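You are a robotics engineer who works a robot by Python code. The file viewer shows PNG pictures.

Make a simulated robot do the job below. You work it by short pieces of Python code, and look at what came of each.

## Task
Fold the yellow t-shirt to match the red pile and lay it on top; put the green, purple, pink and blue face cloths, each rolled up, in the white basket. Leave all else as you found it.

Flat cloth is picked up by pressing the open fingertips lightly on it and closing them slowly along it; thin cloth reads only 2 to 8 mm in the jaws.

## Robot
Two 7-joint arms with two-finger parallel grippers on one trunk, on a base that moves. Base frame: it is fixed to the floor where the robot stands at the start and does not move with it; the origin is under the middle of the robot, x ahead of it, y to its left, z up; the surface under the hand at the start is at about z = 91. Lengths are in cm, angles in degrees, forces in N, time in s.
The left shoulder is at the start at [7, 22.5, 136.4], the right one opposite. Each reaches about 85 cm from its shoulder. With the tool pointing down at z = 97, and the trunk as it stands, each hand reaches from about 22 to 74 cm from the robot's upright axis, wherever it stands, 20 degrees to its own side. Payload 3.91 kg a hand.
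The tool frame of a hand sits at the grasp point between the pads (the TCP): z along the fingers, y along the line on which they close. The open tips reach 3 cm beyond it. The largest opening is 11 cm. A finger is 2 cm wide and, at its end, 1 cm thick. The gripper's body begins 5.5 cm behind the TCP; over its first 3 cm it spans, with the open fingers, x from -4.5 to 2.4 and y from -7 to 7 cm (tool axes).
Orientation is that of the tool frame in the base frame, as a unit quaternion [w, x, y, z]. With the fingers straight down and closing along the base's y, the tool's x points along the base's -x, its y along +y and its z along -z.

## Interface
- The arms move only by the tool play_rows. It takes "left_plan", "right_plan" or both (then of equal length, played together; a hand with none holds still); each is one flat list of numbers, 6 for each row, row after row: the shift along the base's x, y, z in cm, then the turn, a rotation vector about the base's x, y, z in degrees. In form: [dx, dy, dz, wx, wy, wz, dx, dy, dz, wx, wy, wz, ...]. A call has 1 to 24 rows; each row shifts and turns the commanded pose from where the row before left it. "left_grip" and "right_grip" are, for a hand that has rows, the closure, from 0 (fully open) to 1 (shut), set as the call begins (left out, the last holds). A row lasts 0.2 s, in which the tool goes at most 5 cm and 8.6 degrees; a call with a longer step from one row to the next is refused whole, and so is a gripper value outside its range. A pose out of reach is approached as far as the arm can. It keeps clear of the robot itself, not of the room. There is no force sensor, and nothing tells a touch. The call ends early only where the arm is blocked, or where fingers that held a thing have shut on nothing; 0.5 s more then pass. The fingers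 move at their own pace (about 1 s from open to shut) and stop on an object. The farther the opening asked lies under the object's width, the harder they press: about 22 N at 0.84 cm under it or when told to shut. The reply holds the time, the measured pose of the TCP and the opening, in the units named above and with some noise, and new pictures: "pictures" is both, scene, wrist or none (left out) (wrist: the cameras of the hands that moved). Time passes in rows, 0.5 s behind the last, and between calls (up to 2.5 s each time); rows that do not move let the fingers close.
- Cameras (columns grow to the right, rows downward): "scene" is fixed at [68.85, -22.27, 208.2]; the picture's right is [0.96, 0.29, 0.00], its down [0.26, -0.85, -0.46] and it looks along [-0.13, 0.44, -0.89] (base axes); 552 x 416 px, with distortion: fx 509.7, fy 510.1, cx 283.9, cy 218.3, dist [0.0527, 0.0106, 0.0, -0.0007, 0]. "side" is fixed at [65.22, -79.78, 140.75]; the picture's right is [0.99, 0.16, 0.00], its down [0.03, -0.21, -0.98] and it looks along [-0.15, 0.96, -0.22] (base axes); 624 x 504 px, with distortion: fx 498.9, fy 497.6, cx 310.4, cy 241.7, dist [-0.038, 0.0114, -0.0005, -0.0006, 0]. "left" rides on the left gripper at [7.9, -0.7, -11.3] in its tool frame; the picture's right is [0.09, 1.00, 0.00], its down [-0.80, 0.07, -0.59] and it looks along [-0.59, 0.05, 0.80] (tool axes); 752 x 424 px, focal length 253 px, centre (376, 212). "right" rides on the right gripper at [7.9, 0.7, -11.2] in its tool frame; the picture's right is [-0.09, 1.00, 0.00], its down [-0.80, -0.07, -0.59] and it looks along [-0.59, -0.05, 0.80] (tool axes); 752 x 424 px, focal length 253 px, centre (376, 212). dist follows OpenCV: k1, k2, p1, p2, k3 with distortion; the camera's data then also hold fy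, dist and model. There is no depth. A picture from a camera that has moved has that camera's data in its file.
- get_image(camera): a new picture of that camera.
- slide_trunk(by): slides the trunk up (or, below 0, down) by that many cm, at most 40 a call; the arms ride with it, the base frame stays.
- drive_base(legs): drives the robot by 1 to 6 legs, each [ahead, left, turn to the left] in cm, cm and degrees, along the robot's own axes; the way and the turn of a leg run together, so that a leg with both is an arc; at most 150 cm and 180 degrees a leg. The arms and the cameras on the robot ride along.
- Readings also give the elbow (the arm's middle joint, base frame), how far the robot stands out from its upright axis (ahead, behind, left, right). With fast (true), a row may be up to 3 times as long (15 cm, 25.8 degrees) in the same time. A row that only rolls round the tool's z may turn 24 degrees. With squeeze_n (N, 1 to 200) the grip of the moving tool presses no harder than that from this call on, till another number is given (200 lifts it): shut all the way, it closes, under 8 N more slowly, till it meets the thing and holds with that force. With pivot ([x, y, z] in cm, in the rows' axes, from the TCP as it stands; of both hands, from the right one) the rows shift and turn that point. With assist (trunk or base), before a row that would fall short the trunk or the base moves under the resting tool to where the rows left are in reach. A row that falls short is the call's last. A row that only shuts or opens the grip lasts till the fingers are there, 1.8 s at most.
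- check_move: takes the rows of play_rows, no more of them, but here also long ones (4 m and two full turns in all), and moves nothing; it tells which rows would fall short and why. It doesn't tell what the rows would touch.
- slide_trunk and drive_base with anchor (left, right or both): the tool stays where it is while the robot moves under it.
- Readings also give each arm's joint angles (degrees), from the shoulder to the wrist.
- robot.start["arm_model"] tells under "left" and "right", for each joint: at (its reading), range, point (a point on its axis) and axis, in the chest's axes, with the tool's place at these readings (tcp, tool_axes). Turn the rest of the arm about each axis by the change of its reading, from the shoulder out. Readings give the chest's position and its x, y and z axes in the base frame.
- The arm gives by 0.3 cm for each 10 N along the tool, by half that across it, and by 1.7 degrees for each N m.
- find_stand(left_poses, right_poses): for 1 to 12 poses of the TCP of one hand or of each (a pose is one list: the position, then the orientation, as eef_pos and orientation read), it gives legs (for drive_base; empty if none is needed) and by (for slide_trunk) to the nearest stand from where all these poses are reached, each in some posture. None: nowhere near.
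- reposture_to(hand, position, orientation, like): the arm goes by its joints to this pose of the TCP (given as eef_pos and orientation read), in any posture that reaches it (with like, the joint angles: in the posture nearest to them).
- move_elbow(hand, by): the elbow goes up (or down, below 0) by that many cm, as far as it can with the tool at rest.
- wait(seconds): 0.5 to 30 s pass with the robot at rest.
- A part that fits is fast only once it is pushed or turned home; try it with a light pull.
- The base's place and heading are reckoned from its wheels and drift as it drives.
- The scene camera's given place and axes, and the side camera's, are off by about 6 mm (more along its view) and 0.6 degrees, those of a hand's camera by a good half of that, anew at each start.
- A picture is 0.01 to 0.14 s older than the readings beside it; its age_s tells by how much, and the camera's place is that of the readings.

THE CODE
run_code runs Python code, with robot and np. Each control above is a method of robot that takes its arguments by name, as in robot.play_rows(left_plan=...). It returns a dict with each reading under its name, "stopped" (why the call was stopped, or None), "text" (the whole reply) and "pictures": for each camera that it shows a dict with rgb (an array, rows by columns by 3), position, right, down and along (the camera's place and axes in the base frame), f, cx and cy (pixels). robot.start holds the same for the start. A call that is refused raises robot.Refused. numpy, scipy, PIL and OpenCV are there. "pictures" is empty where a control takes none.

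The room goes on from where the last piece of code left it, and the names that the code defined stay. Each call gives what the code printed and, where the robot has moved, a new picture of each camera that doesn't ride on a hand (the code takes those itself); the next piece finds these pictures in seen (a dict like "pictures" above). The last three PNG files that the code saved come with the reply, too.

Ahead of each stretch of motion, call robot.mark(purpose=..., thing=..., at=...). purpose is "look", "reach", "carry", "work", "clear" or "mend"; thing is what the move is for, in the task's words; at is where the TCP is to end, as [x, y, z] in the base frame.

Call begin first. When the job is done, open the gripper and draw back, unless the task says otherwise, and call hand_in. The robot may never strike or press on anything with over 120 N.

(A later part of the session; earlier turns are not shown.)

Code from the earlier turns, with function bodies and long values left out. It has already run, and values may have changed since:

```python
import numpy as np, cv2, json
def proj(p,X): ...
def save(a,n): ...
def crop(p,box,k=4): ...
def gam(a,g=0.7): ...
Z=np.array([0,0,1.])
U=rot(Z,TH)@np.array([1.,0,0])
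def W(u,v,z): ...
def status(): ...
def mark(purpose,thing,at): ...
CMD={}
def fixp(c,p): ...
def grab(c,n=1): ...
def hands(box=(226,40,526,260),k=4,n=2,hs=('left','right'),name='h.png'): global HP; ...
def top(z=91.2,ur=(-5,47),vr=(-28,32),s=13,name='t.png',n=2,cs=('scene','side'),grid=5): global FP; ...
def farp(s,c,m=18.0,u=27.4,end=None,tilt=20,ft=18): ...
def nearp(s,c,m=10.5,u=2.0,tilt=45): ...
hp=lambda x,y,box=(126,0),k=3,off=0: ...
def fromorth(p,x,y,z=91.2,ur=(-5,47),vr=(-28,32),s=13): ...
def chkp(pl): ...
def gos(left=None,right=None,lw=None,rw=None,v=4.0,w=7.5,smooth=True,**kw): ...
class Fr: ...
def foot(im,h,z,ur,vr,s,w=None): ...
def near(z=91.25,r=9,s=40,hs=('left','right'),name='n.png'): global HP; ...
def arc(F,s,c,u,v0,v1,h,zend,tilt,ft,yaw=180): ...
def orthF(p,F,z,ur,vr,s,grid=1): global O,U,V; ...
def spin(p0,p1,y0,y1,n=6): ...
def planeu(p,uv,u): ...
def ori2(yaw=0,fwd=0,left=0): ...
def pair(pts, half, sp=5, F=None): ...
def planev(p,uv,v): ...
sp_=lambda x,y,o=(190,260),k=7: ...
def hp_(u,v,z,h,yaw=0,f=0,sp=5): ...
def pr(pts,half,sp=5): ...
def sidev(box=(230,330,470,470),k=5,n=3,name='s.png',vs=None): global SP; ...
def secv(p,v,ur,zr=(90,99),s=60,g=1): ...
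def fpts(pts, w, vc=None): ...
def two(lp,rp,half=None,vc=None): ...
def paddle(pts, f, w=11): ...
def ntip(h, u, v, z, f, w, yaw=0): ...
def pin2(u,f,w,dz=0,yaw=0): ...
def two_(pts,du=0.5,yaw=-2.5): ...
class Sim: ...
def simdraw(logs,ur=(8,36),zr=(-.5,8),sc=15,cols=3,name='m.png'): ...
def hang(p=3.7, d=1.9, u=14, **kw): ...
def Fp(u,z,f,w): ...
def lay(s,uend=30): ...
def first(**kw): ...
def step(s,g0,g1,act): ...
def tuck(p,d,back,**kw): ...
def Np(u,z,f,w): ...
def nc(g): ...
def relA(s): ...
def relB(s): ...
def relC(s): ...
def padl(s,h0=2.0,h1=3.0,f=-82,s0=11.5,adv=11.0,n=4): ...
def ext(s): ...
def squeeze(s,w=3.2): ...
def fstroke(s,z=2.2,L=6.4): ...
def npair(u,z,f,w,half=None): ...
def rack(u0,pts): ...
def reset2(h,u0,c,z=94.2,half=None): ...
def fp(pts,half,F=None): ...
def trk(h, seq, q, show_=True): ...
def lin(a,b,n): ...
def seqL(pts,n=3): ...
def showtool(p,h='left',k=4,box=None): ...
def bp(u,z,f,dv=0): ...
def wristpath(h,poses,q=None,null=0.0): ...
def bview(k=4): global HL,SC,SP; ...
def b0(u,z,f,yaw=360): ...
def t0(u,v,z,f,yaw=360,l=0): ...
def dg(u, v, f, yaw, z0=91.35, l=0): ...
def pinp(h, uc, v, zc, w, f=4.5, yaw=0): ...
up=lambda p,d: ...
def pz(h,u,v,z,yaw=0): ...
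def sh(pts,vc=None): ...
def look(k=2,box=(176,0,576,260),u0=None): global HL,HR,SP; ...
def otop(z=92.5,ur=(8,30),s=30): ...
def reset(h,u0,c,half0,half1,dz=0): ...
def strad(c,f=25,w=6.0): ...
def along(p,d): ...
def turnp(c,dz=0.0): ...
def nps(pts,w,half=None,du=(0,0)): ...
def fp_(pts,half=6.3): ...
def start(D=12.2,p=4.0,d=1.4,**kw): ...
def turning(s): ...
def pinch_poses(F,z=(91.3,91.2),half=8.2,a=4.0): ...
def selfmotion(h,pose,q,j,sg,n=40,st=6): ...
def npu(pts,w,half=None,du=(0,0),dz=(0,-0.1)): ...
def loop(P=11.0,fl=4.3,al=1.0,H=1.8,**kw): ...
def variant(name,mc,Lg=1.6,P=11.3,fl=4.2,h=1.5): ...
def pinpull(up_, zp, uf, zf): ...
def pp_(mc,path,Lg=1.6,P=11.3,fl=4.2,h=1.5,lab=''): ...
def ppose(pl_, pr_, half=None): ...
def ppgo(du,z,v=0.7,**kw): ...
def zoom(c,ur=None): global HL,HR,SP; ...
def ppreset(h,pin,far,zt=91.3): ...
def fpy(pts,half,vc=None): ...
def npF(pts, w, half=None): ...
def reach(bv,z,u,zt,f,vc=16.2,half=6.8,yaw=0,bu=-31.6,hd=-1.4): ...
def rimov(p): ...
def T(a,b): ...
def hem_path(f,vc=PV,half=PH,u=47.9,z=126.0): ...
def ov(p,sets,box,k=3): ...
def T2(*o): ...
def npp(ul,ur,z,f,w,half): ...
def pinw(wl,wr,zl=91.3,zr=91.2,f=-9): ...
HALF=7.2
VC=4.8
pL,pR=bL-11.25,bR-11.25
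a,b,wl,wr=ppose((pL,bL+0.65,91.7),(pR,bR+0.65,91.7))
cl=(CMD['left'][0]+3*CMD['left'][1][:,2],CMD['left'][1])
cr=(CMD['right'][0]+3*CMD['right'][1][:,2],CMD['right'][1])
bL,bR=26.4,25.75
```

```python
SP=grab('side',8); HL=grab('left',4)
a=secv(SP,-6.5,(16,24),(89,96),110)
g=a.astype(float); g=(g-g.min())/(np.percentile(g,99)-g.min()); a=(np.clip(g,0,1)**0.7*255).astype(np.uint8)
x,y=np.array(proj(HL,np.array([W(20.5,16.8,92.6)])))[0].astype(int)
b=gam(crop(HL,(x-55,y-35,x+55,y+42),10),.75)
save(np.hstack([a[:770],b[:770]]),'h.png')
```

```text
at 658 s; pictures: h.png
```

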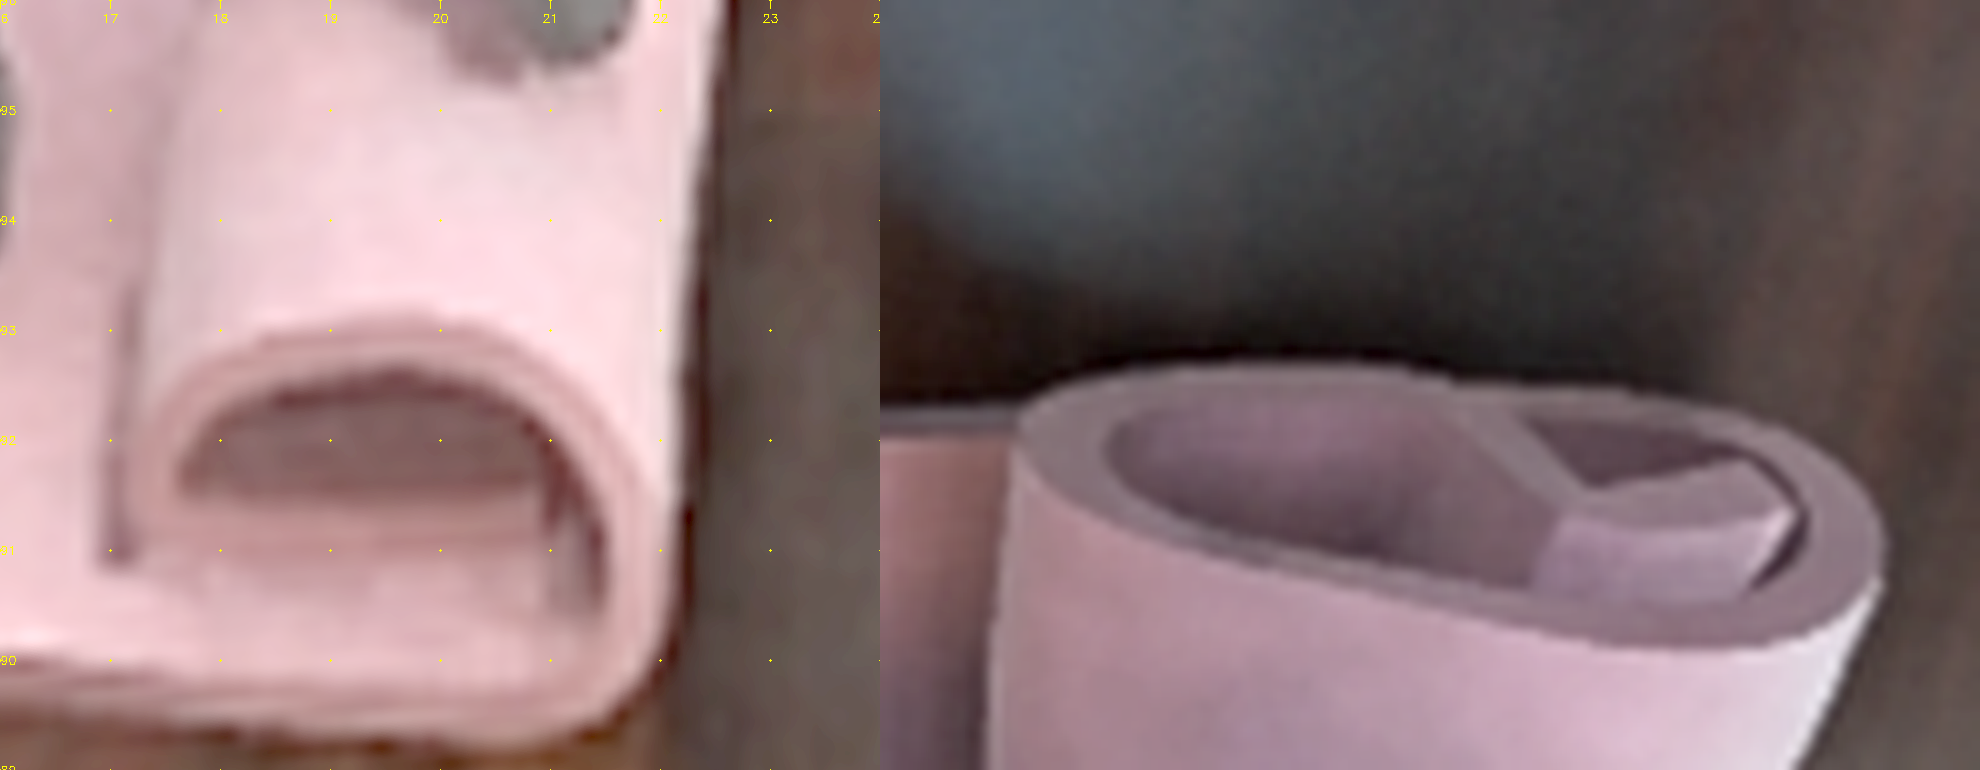

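```python
mark('mend','pink face cloth',W(19.8,12,92.4))
ppgo((-2.6,-4.6),(92.9,93.3),v=0.5)
def zl(c,name='h.png'):
    global HL,SP
    SP=grab('side',4); HL=grab('left',3)
    a=secv(SP,-6.5,(c-4,c+4),(89,96),100)
    g=a.astype(float); g=(g-g.min())/(np.percentile(g,99)-g.min()); a=(np.clip(g,0,1)**0.8*255).astype(np.uint8)
    x,y=np.array(proj(HL,np.array([W(c+.6,16.8,92.6)])))[0].astype(int)
    b=gam(crop(HL,(x-60,y-30,x+60,y+58),8),.75)
    save(np.hstack([a[:700],b[:700]]),name)
status(); look(u0=(10,32)); otop(92.5,(8,32)); zl(20.5)
```

```text
left tip uvz [20.1  11.98 92.32] w 7.54 err [-0.   -0.02  0.13] 0.4 q [73.0, 24.4, -95.2, 86.0, -66.1, -21.1, 57.1] elb [34.8, 30.9, 128.1]
right tip uvz [18.39 -2.44 92.48] w 5.74 err [-0.   -0.02  0.11] 0.5 q [72.1, 35.7, -97.5, 99.5, -60.2, -30.1, 55.7] elb [37.6, -40.5, 128.4]
t 659.8 chest [4.0, -4.61, 136.49] base [3.52, -5.08, 4.2]
at 660 s; pictures: scene, side, a.png, b.png, h.png
```

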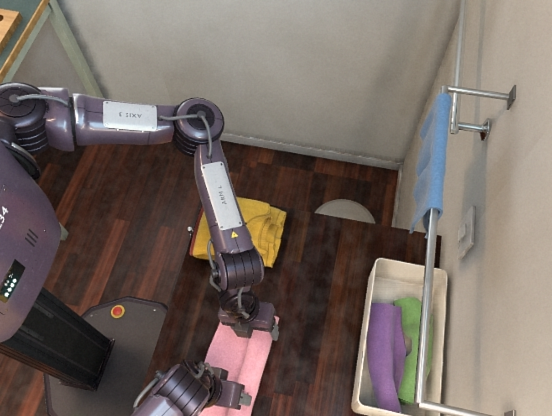

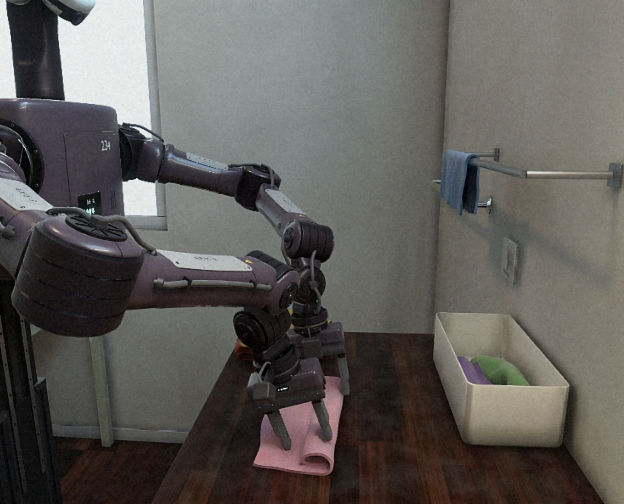

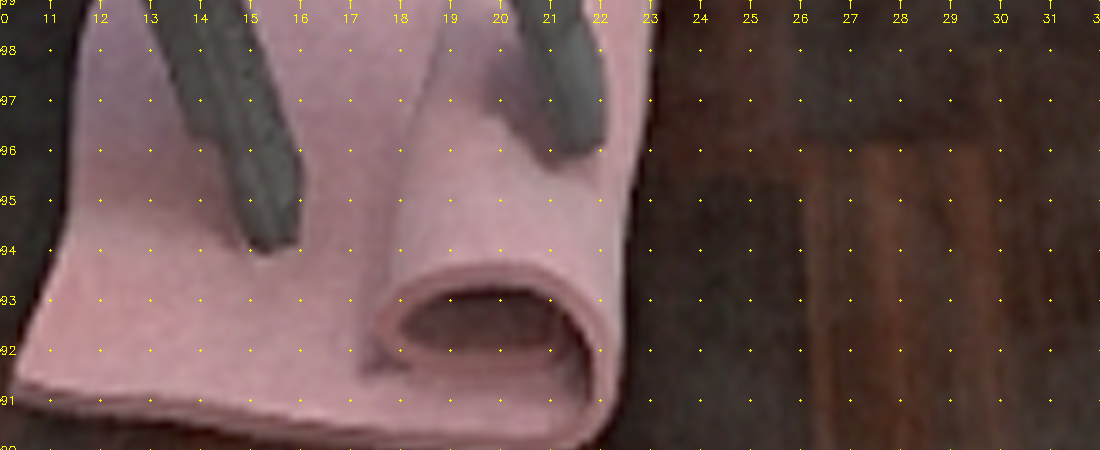

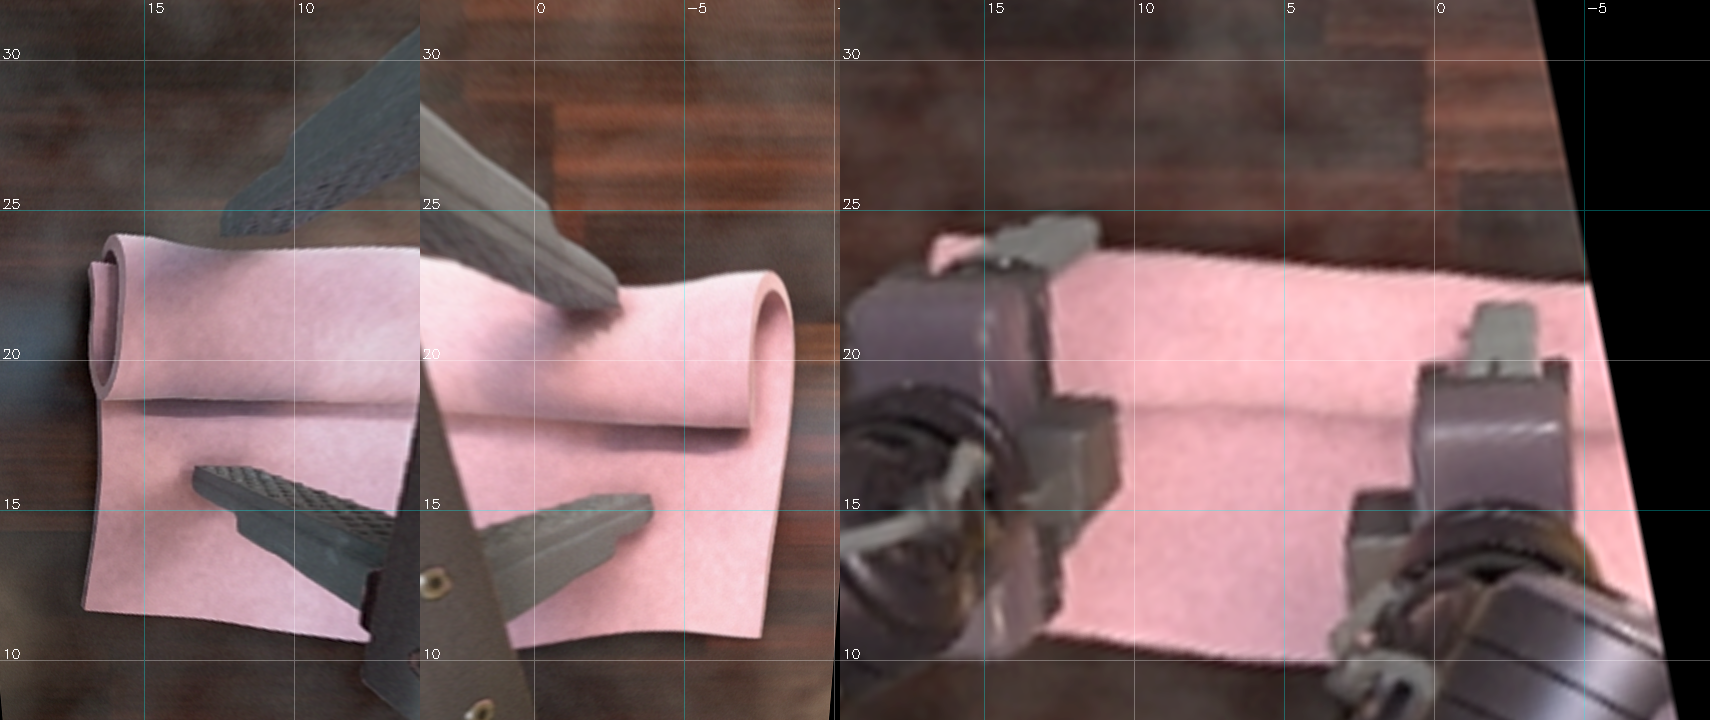

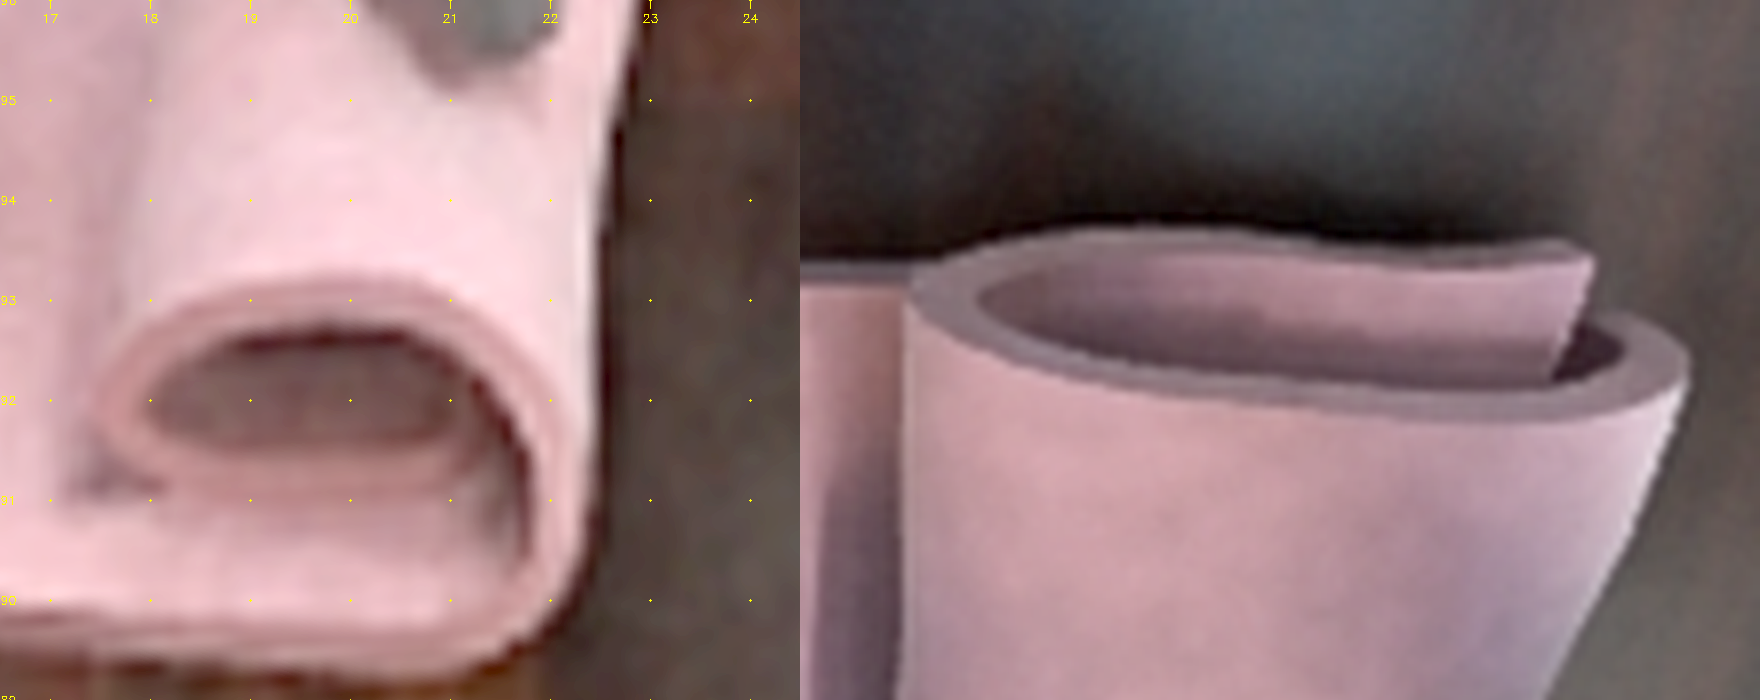

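```python
ppgo((-2.0,-4.9),(91.75,93.3),v=0.6)
ppgo((-3.9,-5.4),(92.1,93.4),v=0.4)
status(); look(u0=(10,32)); otop(92.5,(8,32)); zl(19.7)
```

```text
left tip uvz [19.57 11.95 91.9 ] w 6.05 err [ 0.11 -0.04  0.14] 0.1 q [72.7, 22.7, -94.4, 82.4, -68.8, -17.2, 56.4] elb [35.1, 30.1, 127.9]
right tip uvz [18.05 -2.4  92.56] w 4.97 err [0.05 0.   0.1 ] 0.1 q [71.3, 37.4, -98.3, 102.9, -57.2, -34.6, 55.4] elb [37.0, -41.3, 128.2]
t 662.3 chest [4.08, -4.61, 136.49] base [3.53, -5.08, 4.3]
at 662 s; pictures: scene, side, a.png, b.png, h.png
```

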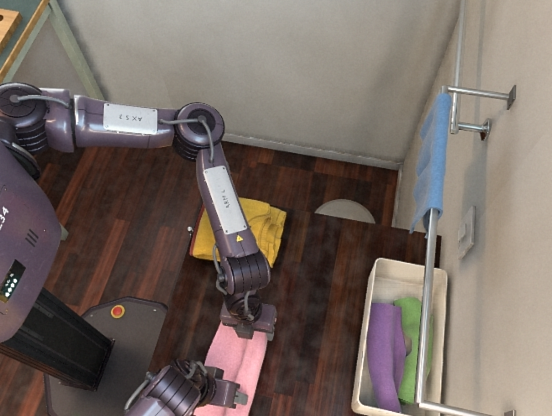

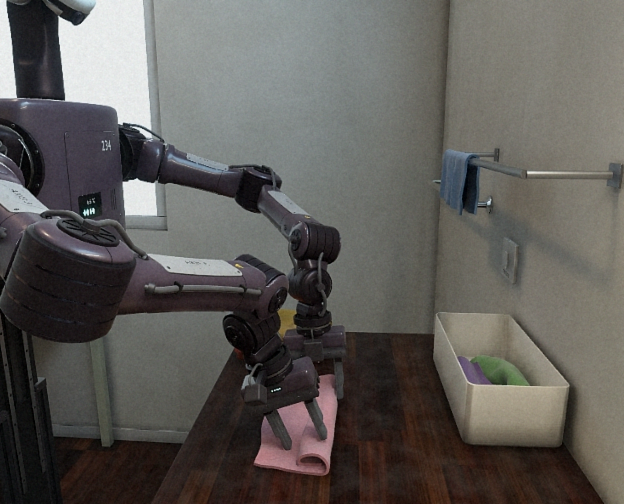

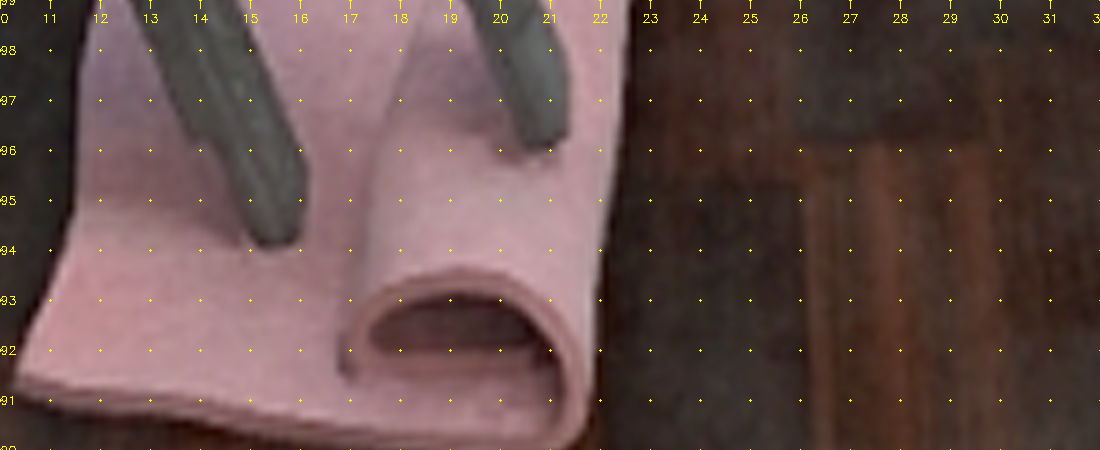

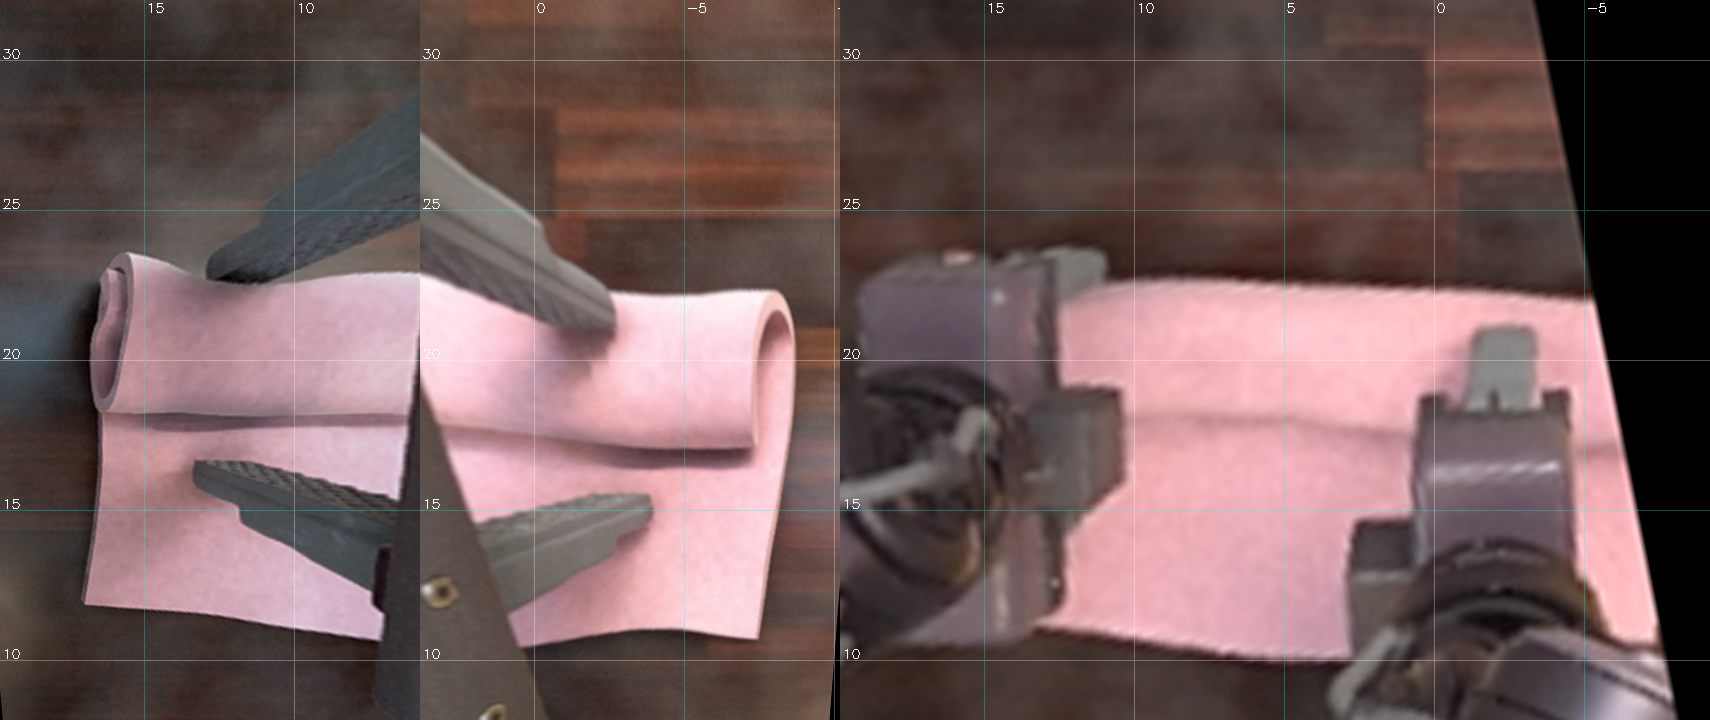

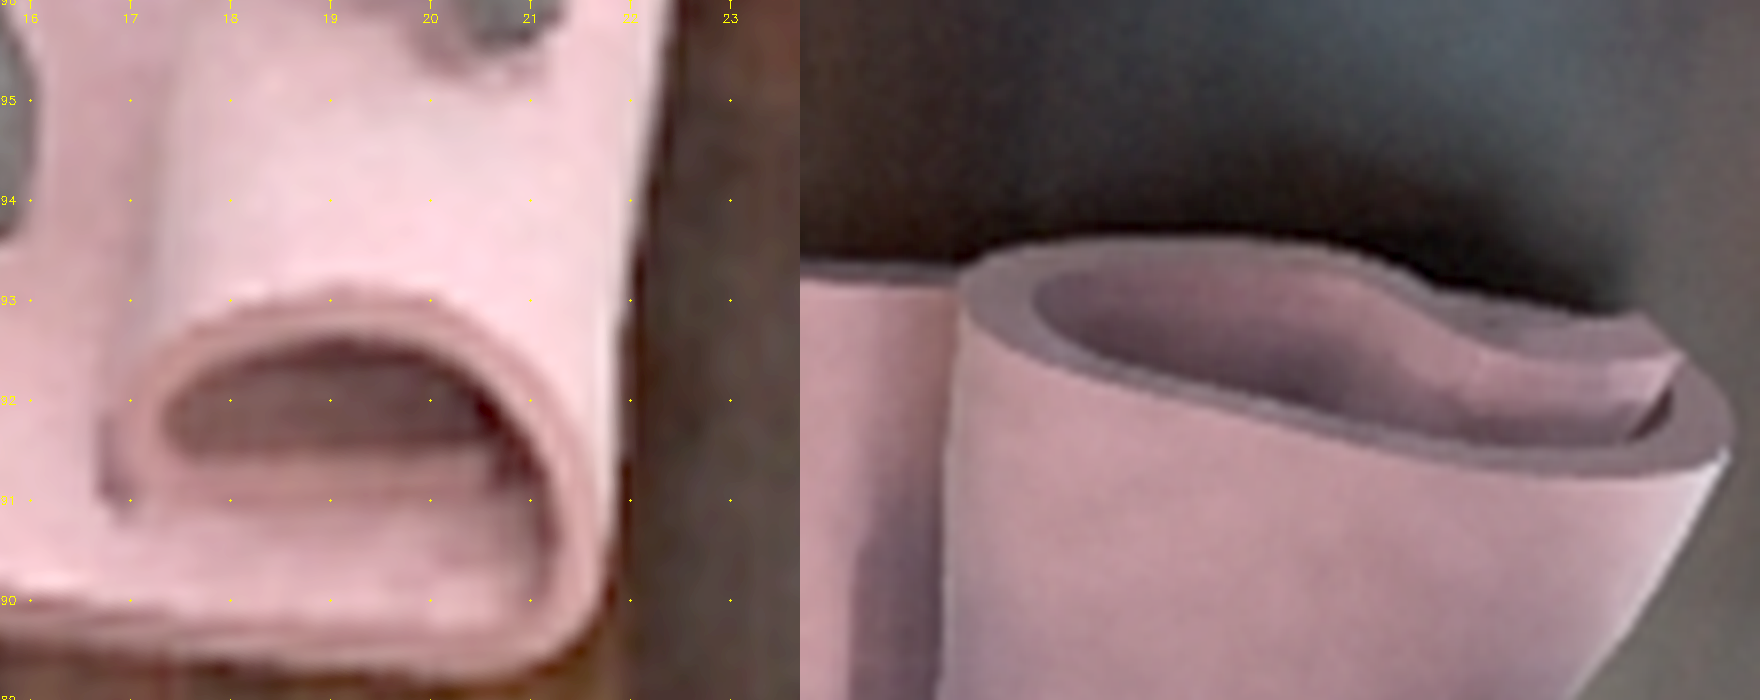

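```python
mark('work','pink face cloth',W(18.5,12,92.6))
ppgo((-5.3,-6.2),(93.0,93.5),v=0.4)
status(); look(u0=(10,32)); otop(92.5,(8,32)); zl(19)
```

```text
left tip uvz [18.85 12.01 92.41] w 4.72 err [0.08 0.02 0.11] 0.3 q [72.5, 27.5, -97.4, 94.4, -62.3, -29.6, 60.2] elb [34.0, 32.4, 128.0]
right tip uvz [17.62 -2.38 92.64] w 4.3 err [0.05 0.03 0.11] 0.2 q [70.6, 38.8, -99.8, 106.1, -53.4, -39.9, 54.3] elb [36.6, -42.0, 128.0]
t 663.6 chest [4.04, -4.61, 136.49] base [3.53, -5.08, 4.3]
at 664 s; pictures: scene, side, a.png, b.png, h.png
```

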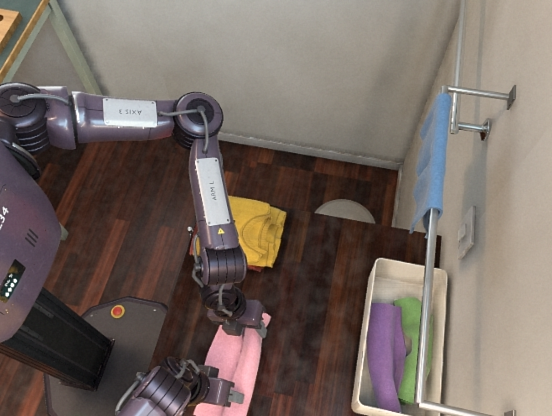

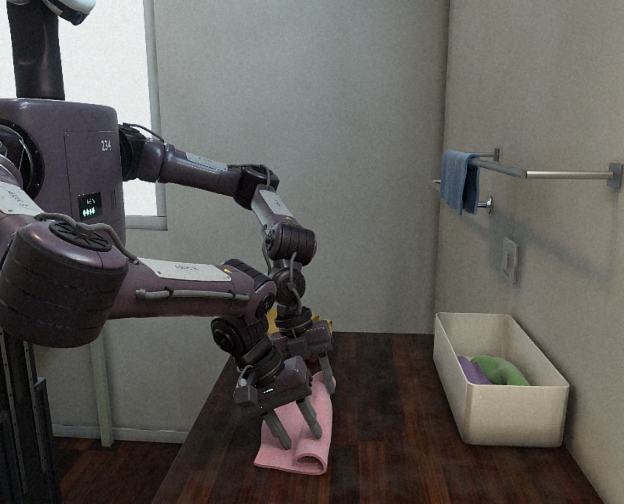

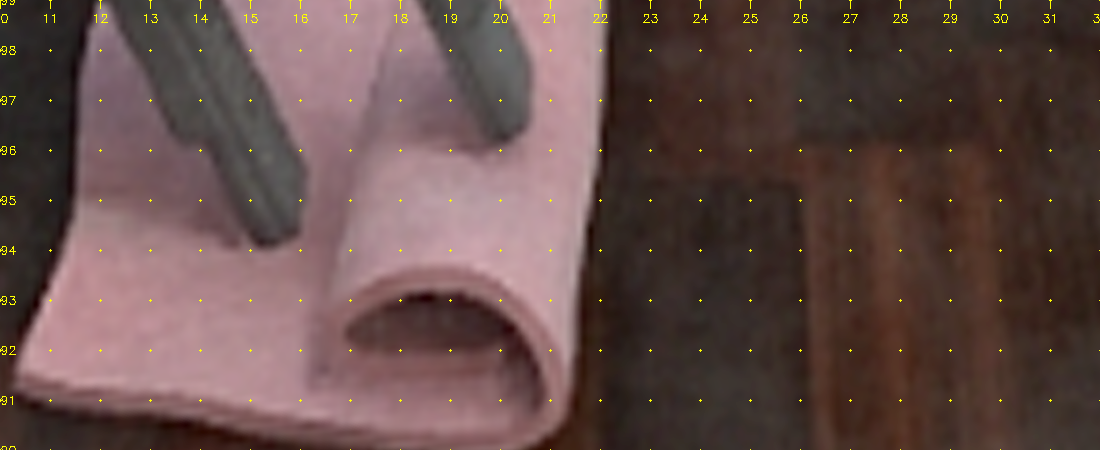

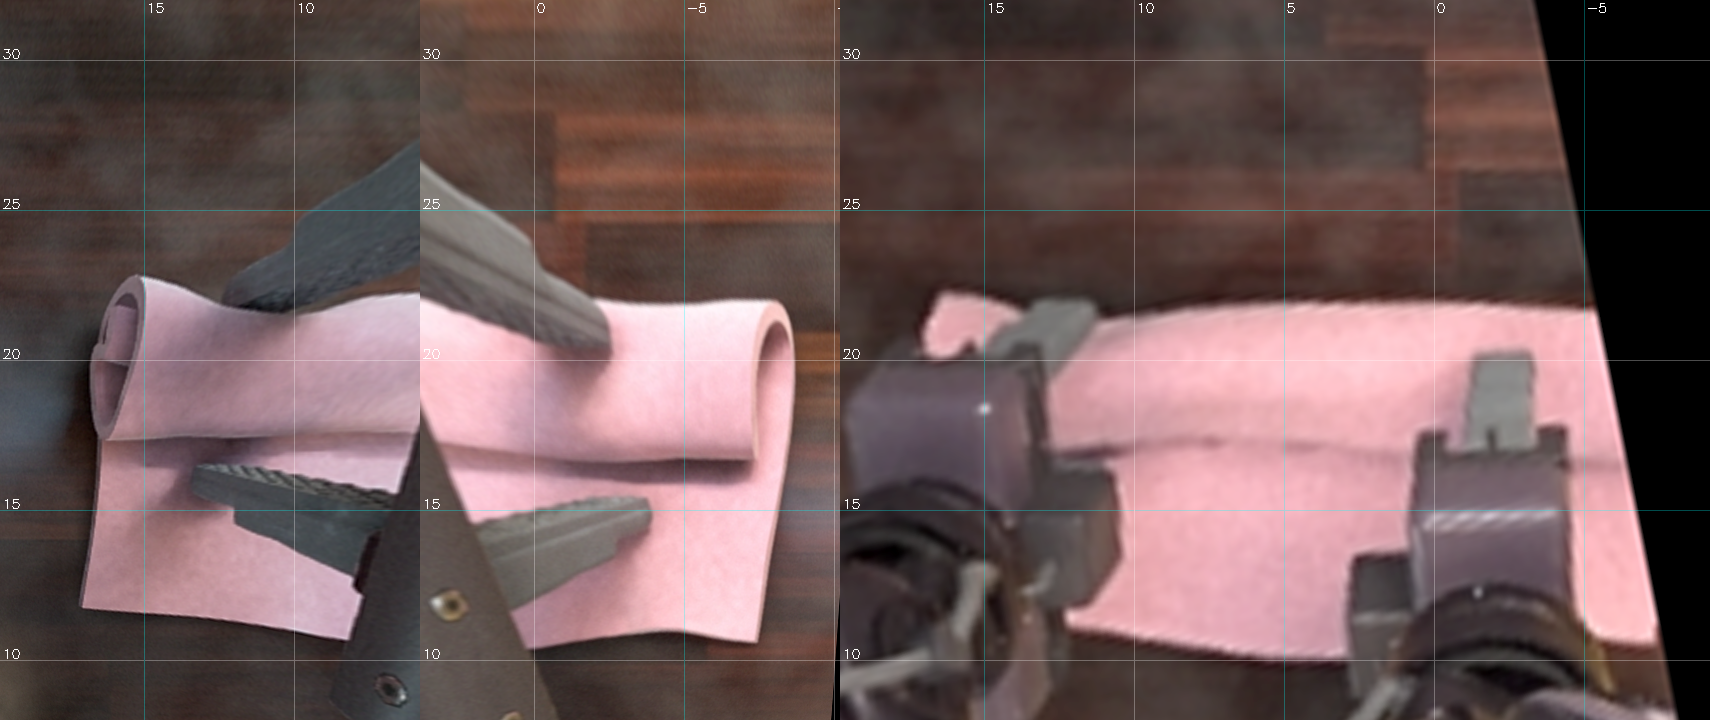

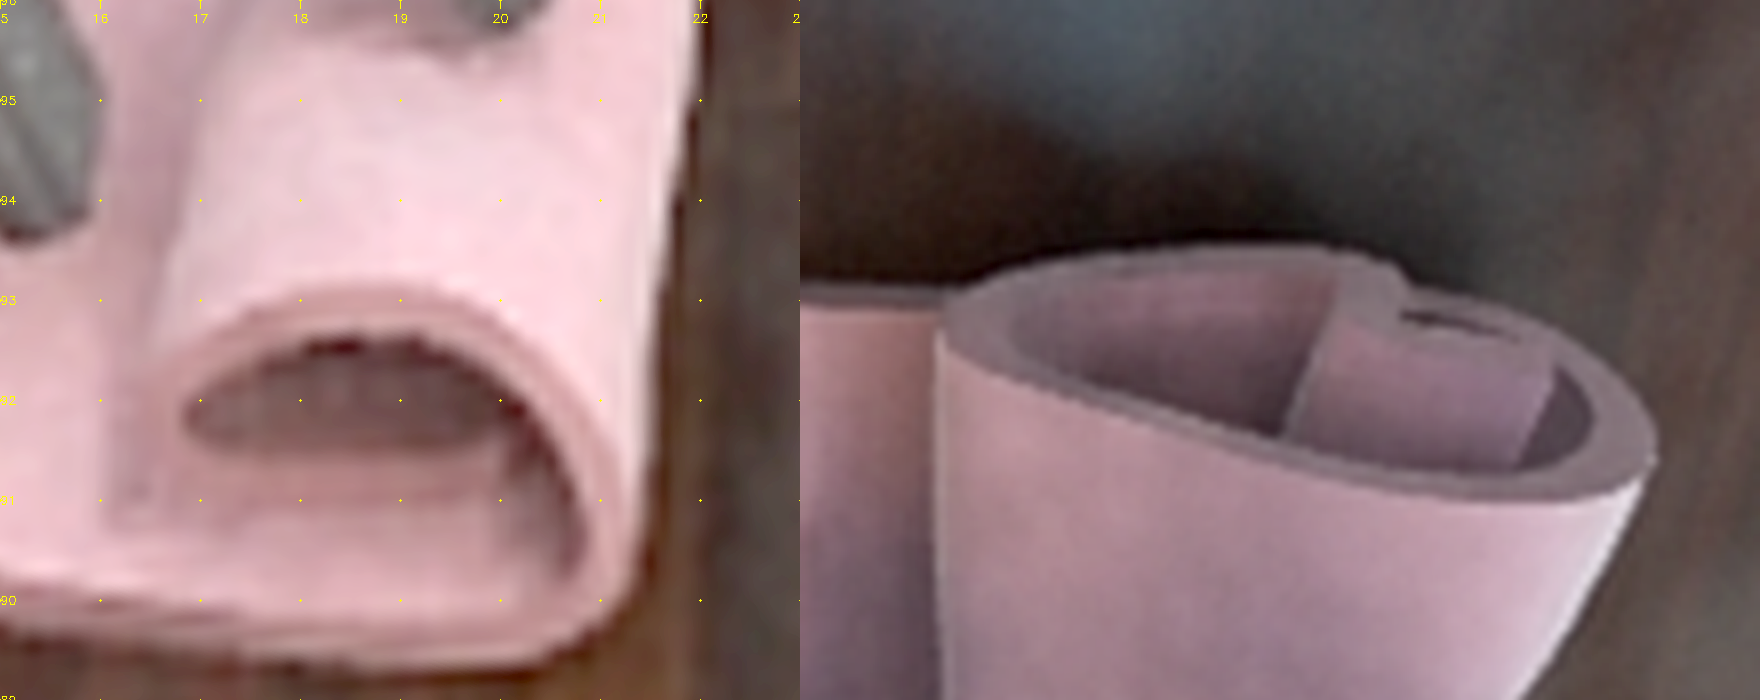

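```python
mark('mend','pink face cloth',W(17,12,91.6))
a,b,wl,wr=ppose((pL,bL-1.6,93.1),(pR,bR-5.0,93.3))
gos([a],[b],lw=wl,rw=wr,v=0.7,w=5)
status(); look(u0=(10,32)); otop(92.5,(8,32)); zl(20.5)
```

```text
left tip uvz [20.66 12.05 92.39] w 8.53 err [0.06 0.05 0.1 ] 0.5 q [73.6, 23.8, -95.3, 84.6, -66.3, -20.1, 56.6] elb [35.0, 30.7, 128.2]
right tip uvz [18.2  -2.4  92.48] w 5.38 err [0.   0.02 0.1 ] 0.4 q [72.7, 36.0, -98.6, 100.8, -59.3, -31.2, 56.4] elb [37.6, -40.7, 128.5]
t 664.9 chest [4.02, -4.6, 136.38] base [3.52, -5.08, 4.3]
at 665 s; pictures: scene, side, a.png, b.png, h.png
```

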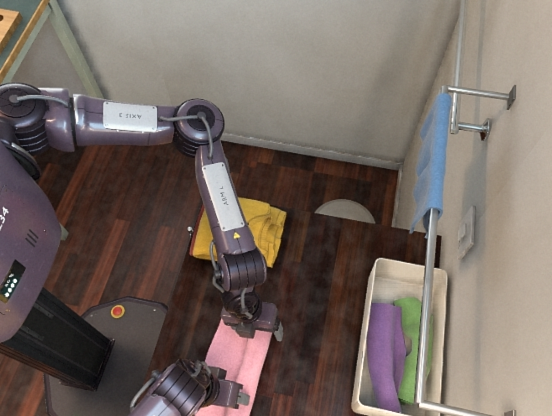

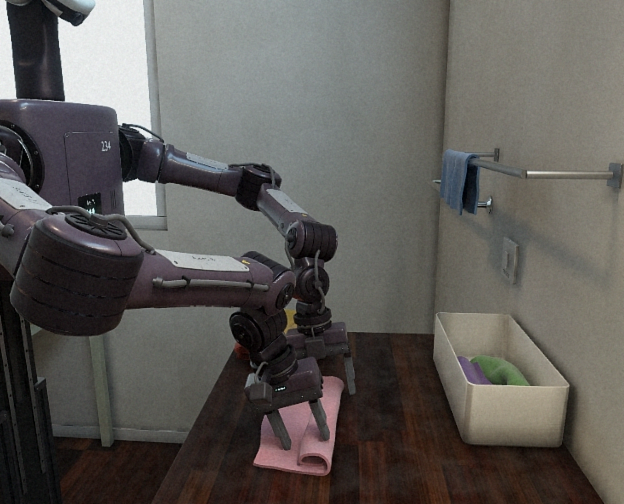

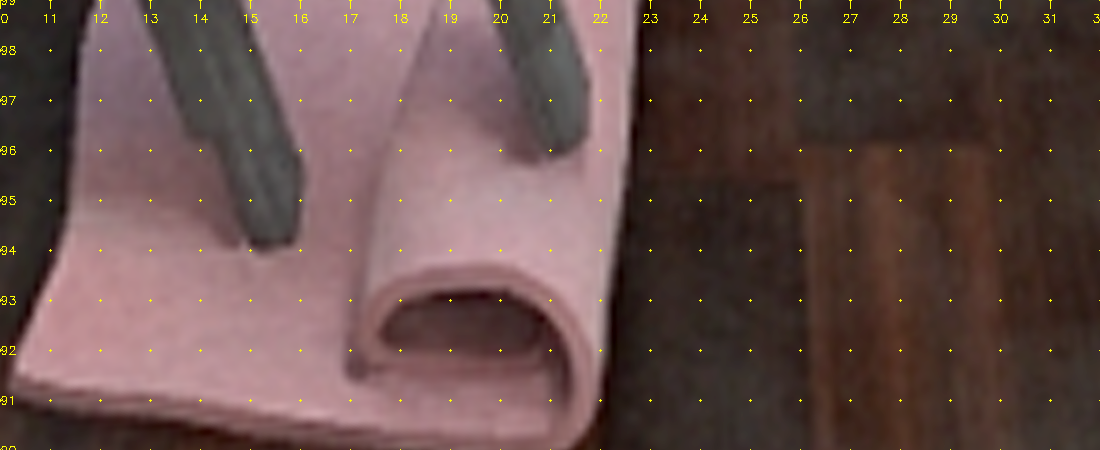

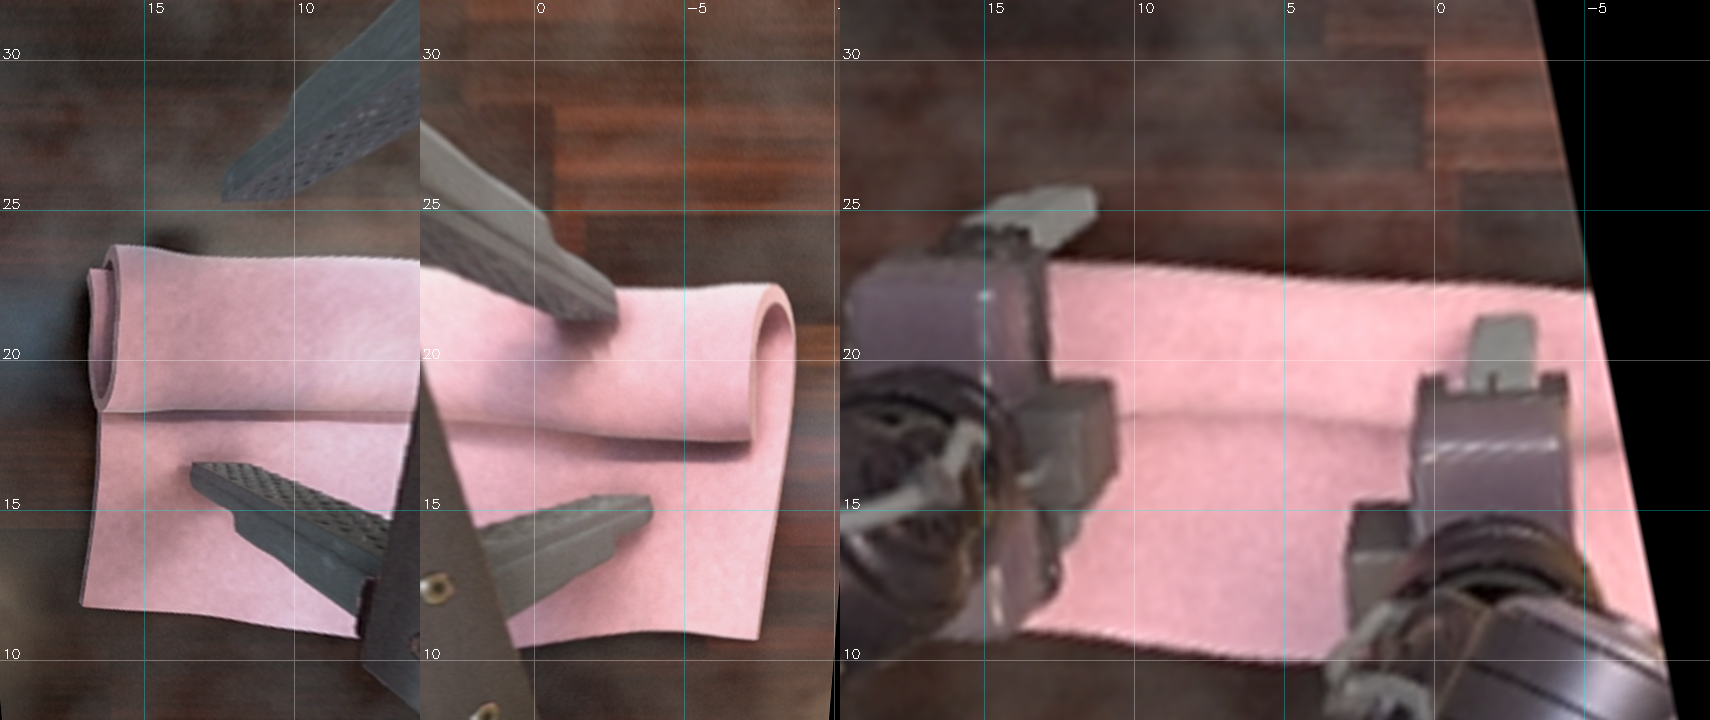

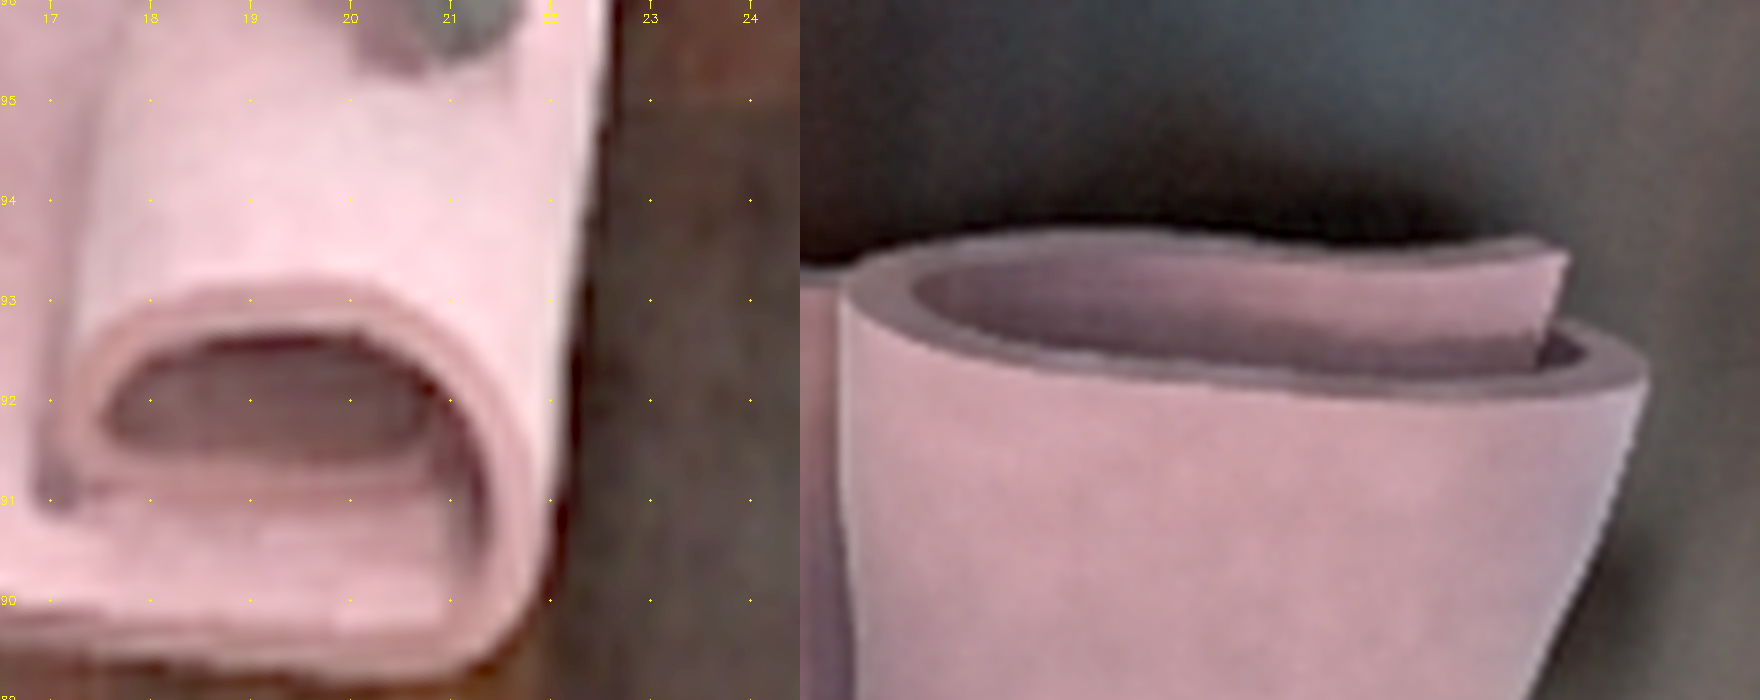

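```python
vl=VC+HALF+0.3
P=lambda u,z,f,v=None,h='left',yaw=0: hp_(u,(vl if v is None else v),z,h,yaw,f)
gos(left=[P(20.7,95.6,-8)],v=1.8,w=5)
gos(left=[P(22.4,95.6,4),P(23.2,94.4,12),P(22.75,92.15,12)],lw=2.8,v=1.0,w=5)
status(); look(u0=(10,32)); zl(20.5,'b.png')
gos(left=[P(22.15,92.25,11)],lw=1.5,v=0.25,w=5)
status(); look(u0=(10,32)); zl(20.5)
```

```text
left tip uvz [22.86 12.32 92.17] w 2.86 err [0.12 0.02 0.02] 0.2 q [82.1, 3.5, -112.4, 46.5, -72.5, 21.4, 45.7] elb [38.4, 20.6, 131.6]
right tip uvz [18.24 -2.45 92.5 ] w 5.36 err [ 0.04 -0.02  0.11] 0.5 q [72.6, 36.0, -98.7, 100.9, -59.2, -31.5, 56.5] elb [37.6, -40.7, 128.6]
t 668.3 chest [4.12, -4.65, 136.44] base [3.53, -5.08, 4.3]
left tip uvz [22.17 12.25 92.32] w 1.48 err [ 0.04 -0.04  0.07] 0.3 q [82.3, 6.4, -110.6, 52.0, -71.7, 18.5, 48.0] elb [38.3, 22.1, 131.8]
right tip uvz [18.24 -2.45 92.5 ] w 5.36 err [ 0.04 -0.02  0.11] 0.6 q [72.7, 36.0, -98.7, 100.9, -59.3, -31.5, 56.4] elb [37.6, -40.7, 128.6]
t 669.4 chest [4.11, -4.63, 136.44] base [3.53, -5.08, 4.3]
at 669 s; pictures: scene, side, b.png, a.png, h.png
```

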